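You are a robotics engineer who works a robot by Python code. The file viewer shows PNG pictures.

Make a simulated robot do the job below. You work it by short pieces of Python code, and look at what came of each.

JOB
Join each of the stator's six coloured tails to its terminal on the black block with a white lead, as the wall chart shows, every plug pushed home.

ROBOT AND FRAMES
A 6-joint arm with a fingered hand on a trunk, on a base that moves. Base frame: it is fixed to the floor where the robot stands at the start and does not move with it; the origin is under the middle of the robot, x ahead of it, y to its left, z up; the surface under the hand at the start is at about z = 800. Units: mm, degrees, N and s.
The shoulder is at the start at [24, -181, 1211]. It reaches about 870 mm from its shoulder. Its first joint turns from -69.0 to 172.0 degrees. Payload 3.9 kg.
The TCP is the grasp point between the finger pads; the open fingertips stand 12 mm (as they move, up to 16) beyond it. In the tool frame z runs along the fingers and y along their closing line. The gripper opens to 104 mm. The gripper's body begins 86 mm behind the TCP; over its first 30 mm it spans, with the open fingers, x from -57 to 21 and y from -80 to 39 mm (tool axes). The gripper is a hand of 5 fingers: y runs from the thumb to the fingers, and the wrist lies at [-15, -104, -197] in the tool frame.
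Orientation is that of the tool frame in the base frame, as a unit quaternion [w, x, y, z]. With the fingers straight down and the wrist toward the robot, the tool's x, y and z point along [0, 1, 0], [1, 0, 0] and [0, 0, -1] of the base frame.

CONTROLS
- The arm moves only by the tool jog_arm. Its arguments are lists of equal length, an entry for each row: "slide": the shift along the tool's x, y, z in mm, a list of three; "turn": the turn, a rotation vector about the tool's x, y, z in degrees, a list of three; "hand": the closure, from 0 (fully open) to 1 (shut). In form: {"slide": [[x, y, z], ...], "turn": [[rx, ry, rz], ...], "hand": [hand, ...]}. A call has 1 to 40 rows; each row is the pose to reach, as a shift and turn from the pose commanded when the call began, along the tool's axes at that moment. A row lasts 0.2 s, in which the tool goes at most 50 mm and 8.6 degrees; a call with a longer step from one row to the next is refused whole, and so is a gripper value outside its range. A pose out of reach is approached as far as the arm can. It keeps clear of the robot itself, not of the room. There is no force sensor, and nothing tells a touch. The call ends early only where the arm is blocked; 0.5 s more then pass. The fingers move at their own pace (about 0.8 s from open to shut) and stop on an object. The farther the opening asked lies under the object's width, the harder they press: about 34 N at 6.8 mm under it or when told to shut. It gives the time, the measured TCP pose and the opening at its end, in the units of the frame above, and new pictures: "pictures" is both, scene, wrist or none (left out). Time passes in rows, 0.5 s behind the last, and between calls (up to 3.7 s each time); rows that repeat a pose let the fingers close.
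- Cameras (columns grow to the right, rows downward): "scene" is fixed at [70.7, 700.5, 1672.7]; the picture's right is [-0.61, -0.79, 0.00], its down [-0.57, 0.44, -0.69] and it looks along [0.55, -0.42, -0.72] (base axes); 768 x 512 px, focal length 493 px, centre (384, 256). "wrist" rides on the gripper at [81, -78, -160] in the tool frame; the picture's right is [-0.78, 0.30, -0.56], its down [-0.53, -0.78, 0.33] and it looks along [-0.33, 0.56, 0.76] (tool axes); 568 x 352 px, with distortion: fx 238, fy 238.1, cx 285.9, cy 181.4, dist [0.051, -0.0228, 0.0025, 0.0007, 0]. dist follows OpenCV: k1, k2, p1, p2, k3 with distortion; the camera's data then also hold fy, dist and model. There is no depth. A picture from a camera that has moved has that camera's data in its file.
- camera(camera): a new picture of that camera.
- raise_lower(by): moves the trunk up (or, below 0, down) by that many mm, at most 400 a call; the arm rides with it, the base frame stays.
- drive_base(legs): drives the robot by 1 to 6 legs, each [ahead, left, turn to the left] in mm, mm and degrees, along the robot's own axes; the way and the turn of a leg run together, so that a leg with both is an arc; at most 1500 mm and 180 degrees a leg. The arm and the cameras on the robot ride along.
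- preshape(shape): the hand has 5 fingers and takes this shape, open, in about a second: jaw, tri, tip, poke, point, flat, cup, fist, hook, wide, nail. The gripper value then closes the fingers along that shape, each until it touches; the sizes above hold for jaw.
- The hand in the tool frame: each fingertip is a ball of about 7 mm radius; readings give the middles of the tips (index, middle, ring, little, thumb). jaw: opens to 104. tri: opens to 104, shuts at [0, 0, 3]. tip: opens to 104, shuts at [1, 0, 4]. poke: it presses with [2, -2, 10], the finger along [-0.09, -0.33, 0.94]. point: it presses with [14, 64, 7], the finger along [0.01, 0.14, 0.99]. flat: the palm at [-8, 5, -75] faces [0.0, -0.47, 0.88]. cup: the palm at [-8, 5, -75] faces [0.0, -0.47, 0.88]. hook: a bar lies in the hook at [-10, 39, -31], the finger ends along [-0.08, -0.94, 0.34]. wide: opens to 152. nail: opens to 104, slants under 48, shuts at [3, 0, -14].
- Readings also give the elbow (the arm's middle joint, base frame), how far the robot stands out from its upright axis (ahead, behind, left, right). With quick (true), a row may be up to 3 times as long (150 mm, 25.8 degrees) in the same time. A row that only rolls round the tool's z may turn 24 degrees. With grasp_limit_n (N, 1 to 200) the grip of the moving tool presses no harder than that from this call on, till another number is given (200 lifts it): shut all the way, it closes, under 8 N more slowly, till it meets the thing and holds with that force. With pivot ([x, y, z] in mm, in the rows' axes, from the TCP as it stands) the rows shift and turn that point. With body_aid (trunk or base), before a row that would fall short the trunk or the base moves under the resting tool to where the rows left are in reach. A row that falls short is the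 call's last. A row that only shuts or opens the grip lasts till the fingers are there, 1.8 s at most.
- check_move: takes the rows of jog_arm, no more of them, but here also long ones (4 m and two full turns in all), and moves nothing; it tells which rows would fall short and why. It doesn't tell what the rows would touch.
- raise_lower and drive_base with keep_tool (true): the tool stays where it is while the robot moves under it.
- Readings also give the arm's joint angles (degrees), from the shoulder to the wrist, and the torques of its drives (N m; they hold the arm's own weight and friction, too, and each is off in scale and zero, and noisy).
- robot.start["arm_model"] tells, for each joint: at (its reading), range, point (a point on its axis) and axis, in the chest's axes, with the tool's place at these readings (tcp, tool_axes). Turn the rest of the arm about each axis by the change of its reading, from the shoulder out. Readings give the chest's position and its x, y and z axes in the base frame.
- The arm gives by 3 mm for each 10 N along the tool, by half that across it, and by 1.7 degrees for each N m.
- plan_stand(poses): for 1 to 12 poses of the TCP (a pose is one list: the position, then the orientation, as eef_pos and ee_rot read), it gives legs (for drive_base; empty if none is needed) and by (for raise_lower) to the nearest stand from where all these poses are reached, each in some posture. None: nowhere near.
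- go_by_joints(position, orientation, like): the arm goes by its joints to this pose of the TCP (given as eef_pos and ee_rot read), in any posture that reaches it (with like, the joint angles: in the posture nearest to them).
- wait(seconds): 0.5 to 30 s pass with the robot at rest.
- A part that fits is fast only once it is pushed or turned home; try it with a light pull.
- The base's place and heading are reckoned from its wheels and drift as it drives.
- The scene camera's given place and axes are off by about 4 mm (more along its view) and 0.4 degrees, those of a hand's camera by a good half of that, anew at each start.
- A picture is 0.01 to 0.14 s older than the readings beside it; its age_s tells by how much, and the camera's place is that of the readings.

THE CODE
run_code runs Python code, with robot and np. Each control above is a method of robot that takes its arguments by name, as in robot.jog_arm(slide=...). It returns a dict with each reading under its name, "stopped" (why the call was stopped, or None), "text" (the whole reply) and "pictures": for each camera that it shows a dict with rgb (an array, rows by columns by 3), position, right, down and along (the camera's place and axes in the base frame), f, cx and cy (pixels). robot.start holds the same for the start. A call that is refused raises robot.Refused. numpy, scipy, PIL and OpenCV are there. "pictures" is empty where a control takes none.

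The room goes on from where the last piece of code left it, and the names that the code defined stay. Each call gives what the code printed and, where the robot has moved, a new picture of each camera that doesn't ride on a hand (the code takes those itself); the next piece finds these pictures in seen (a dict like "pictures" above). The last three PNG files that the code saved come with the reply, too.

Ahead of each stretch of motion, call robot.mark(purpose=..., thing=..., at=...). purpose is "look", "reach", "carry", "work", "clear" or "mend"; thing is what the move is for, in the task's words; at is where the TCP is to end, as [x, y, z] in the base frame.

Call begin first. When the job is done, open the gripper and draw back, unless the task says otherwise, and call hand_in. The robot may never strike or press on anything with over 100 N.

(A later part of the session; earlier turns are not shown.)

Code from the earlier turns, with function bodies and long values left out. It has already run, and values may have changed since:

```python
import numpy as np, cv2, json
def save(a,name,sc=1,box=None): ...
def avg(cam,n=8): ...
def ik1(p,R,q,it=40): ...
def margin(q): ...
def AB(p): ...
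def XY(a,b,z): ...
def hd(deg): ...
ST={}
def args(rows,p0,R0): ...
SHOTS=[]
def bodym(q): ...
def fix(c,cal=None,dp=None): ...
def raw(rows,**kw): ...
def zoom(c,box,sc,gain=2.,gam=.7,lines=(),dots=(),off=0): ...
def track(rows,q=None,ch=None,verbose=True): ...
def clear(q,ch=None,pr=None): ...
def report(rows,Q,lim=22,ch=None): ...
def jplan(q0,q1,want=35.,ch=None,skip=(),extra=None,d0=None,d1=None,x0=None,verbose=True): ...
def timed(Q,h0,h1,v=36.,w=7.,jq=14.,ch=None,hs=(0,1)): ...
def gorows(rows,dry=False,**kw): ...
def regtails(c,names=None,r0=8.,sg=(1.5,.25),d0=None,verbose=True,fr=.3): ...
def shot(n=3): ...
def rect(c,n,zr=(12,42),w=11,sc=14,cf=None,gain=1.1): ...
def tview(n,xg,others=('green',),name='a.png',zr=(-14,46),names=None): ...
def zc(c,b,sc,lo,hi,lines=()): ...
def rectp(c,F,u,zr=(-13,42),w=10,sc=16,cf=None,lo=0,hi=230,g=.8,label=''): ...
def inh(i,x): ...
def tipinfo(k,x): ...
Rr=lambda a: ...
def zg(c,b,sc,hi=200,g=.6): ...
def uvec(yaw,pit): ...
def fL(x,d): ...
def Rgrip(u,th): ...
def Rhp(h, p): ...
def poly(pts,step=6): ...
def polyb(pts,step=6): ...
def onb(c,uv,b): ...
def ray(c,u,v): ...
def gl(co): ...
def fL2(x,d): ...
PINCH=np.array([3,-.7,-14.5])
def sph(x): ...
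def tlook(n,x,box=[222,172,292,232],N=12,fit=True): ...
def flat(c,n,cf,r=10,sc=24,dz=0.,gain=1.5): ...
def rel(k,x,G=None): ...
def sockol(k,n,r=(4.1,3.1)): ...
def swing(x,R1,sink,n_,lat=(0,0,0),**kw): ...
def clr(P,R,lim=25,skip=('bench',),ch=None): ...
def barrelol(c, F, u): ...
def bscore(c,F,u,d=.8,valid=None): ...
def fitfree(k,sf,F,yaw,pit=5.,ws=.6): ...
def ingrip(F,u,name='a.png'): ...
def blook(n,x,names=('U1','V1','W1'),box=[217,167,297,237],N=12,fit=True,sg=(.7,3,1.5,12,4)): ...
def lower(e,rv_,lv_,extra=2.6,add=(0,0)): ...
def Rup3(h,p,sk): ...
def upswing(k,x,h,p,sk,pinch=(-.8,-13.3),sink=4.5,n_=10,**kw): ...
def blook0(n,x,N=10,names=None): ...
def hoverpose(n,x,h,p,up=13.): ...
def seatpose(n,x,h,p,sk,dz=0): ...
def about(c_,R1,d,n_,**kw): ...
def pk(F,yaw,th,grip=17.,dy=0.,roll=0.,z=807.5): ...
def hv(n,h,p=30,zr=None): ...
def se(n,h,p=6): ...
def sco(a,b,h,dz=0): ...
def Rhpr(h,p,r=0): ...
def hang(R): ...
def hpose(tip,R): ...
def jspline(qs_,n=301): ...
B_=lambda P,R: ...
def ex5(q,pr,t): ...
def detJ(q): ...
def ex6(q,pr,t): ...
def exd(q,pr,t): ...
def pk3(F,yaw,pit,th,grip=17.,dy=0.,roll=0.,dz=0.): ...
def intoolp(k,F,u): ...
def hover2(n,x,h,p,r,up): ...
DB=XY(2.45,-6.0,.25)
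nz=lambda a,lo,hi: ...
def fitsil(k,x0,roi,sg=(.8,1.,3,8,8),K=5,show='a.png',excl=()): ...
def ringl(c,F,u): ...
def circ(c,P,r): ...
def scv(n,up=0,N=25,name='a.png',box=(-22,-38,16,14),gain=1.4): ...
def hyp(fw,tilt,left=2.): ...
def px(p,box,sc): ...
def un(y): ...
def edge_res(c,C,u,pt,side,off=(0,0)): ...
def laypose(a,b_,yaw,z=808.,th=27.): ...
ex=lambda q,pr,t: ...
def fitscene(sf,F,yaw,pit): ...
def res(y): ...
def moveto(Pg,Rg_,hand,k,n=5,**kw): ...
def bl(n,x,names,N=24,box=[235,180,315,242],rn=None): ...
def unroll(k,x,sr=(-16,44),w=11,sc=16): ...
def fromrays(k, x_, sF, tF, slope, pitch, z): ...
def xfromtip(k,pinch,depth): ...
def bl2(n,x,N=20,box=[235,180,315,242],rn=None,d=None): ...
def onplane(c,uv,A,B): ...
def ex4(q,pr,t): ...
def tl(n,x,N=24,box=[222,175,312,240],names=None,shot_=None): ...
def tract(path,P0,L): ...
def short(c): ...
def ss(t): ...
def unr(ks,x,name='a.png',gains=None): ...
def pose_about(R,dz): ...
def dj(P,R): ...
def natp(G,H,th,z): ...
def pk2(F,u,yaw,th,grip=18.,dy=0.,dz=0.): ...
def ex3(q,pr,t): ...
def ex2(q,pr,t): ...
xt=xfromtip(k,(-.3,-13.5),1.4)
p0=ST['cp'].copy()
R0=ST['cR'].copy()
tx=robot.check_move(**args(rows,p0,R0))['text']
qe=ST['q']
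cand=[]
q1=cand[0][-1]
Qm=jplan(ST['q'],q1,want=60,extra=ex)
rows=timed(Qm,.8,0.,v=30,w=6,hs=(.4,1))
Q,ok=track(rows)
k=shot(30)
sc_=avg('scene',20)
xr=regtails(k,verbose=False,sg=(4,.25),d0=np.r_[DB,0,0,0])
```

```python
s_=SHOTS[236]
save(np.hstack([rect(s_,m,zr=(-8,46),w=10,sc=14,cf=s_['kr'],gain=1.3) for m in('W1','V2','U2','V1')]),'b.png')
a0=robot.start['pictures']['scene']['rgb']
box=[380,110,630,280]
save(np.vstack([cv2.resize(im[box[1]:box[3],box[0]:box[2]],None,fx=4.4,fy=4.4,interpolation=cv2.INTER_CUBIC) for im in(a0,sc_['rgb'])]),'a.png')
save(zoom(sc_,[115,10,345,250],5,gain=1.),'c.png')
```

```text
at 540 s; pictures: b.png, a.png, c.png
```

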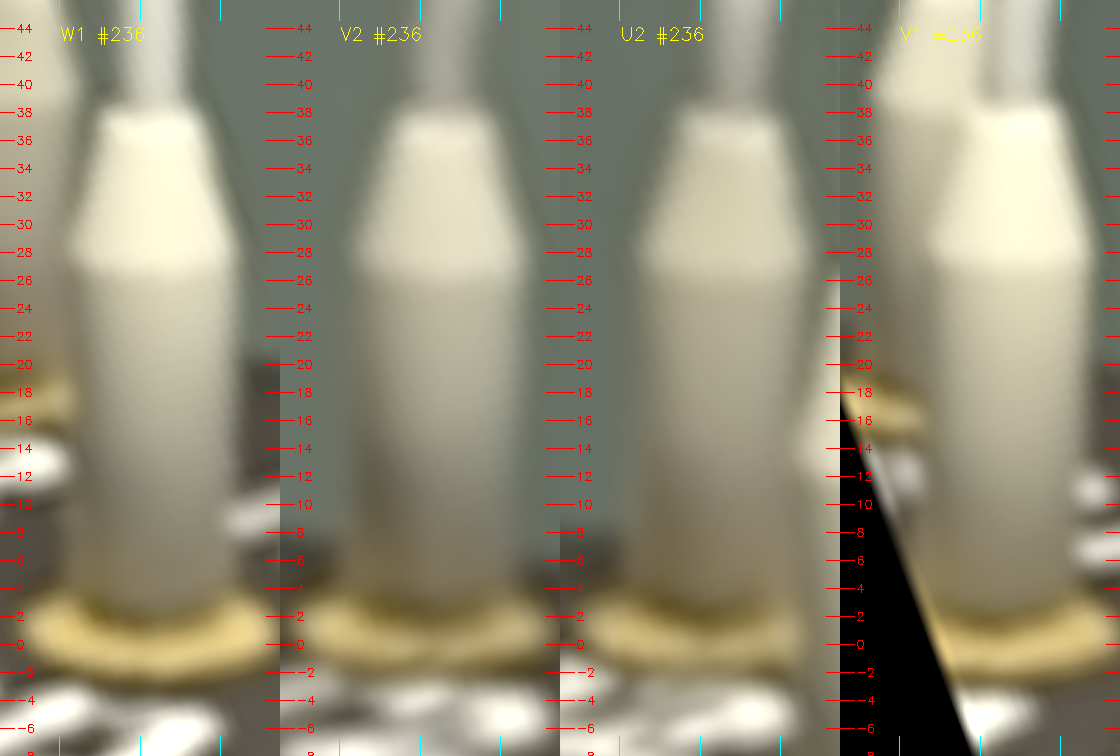

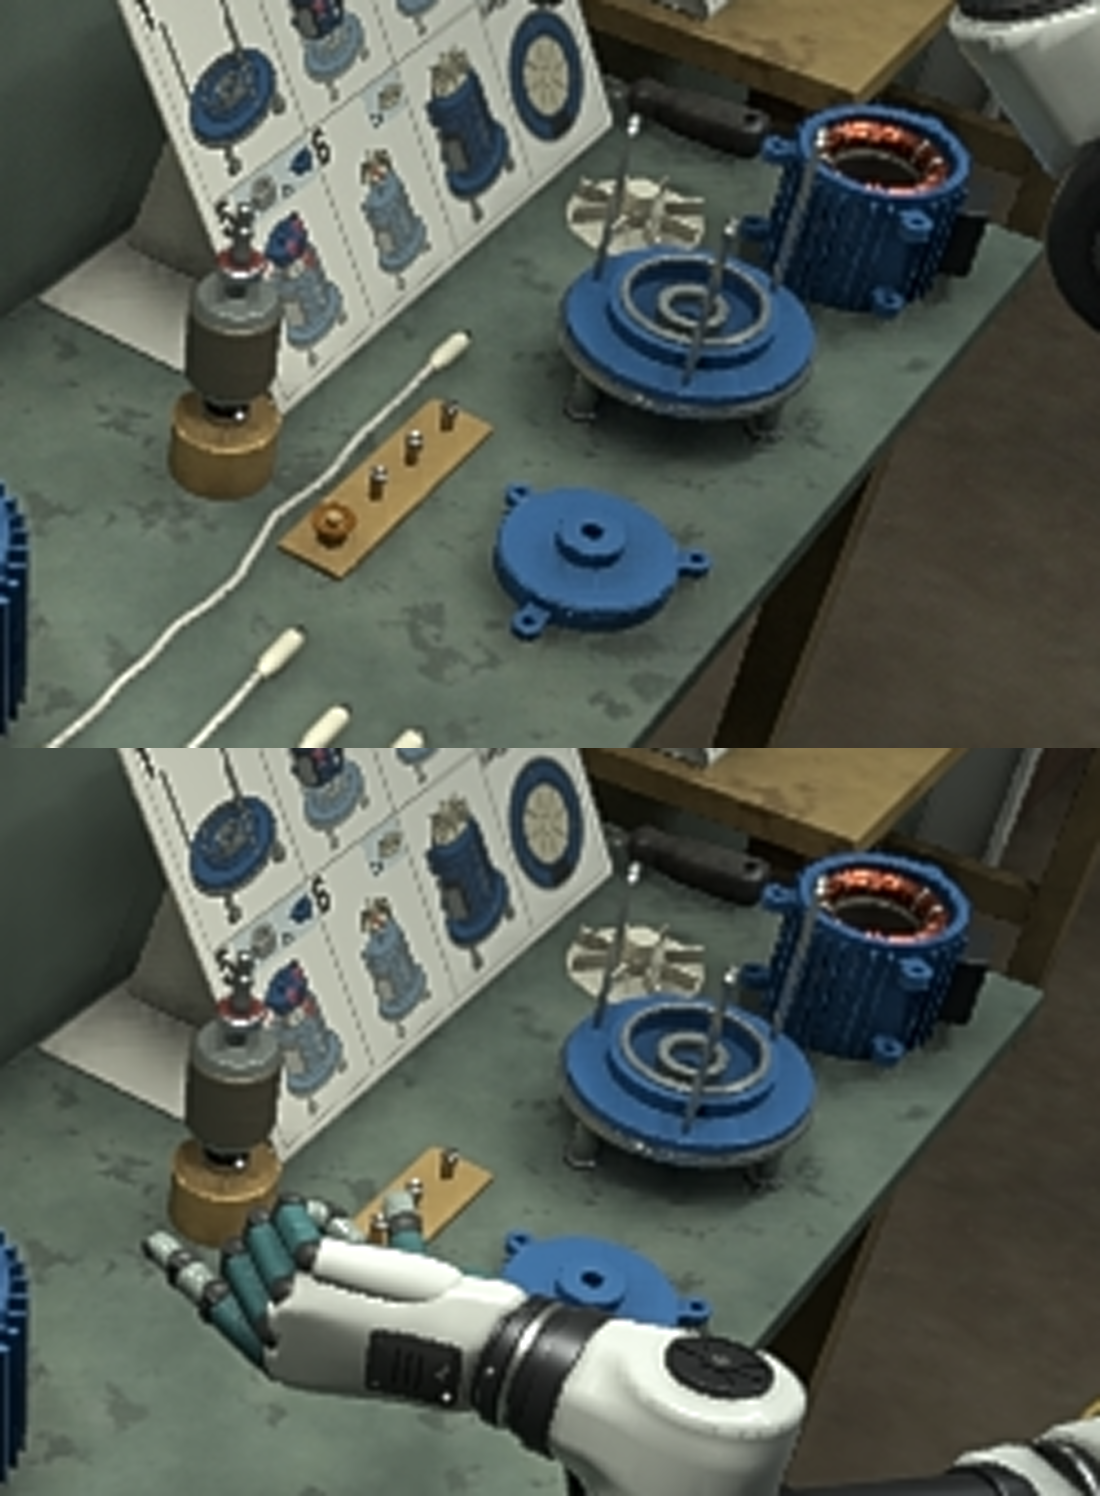

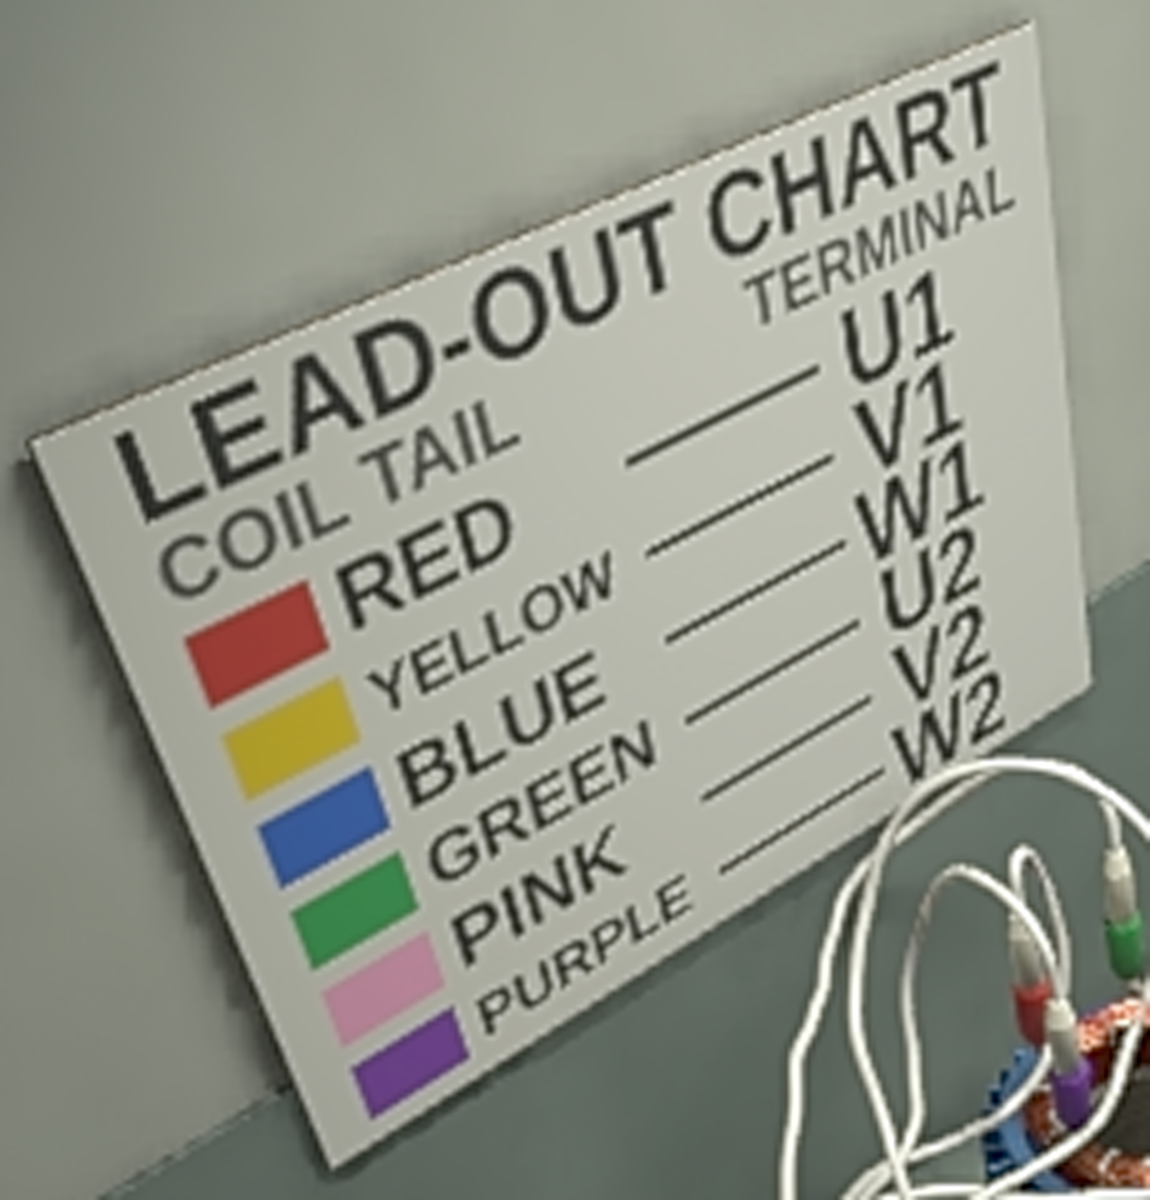

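Request:
hand_in()

```text
Handed in.
```

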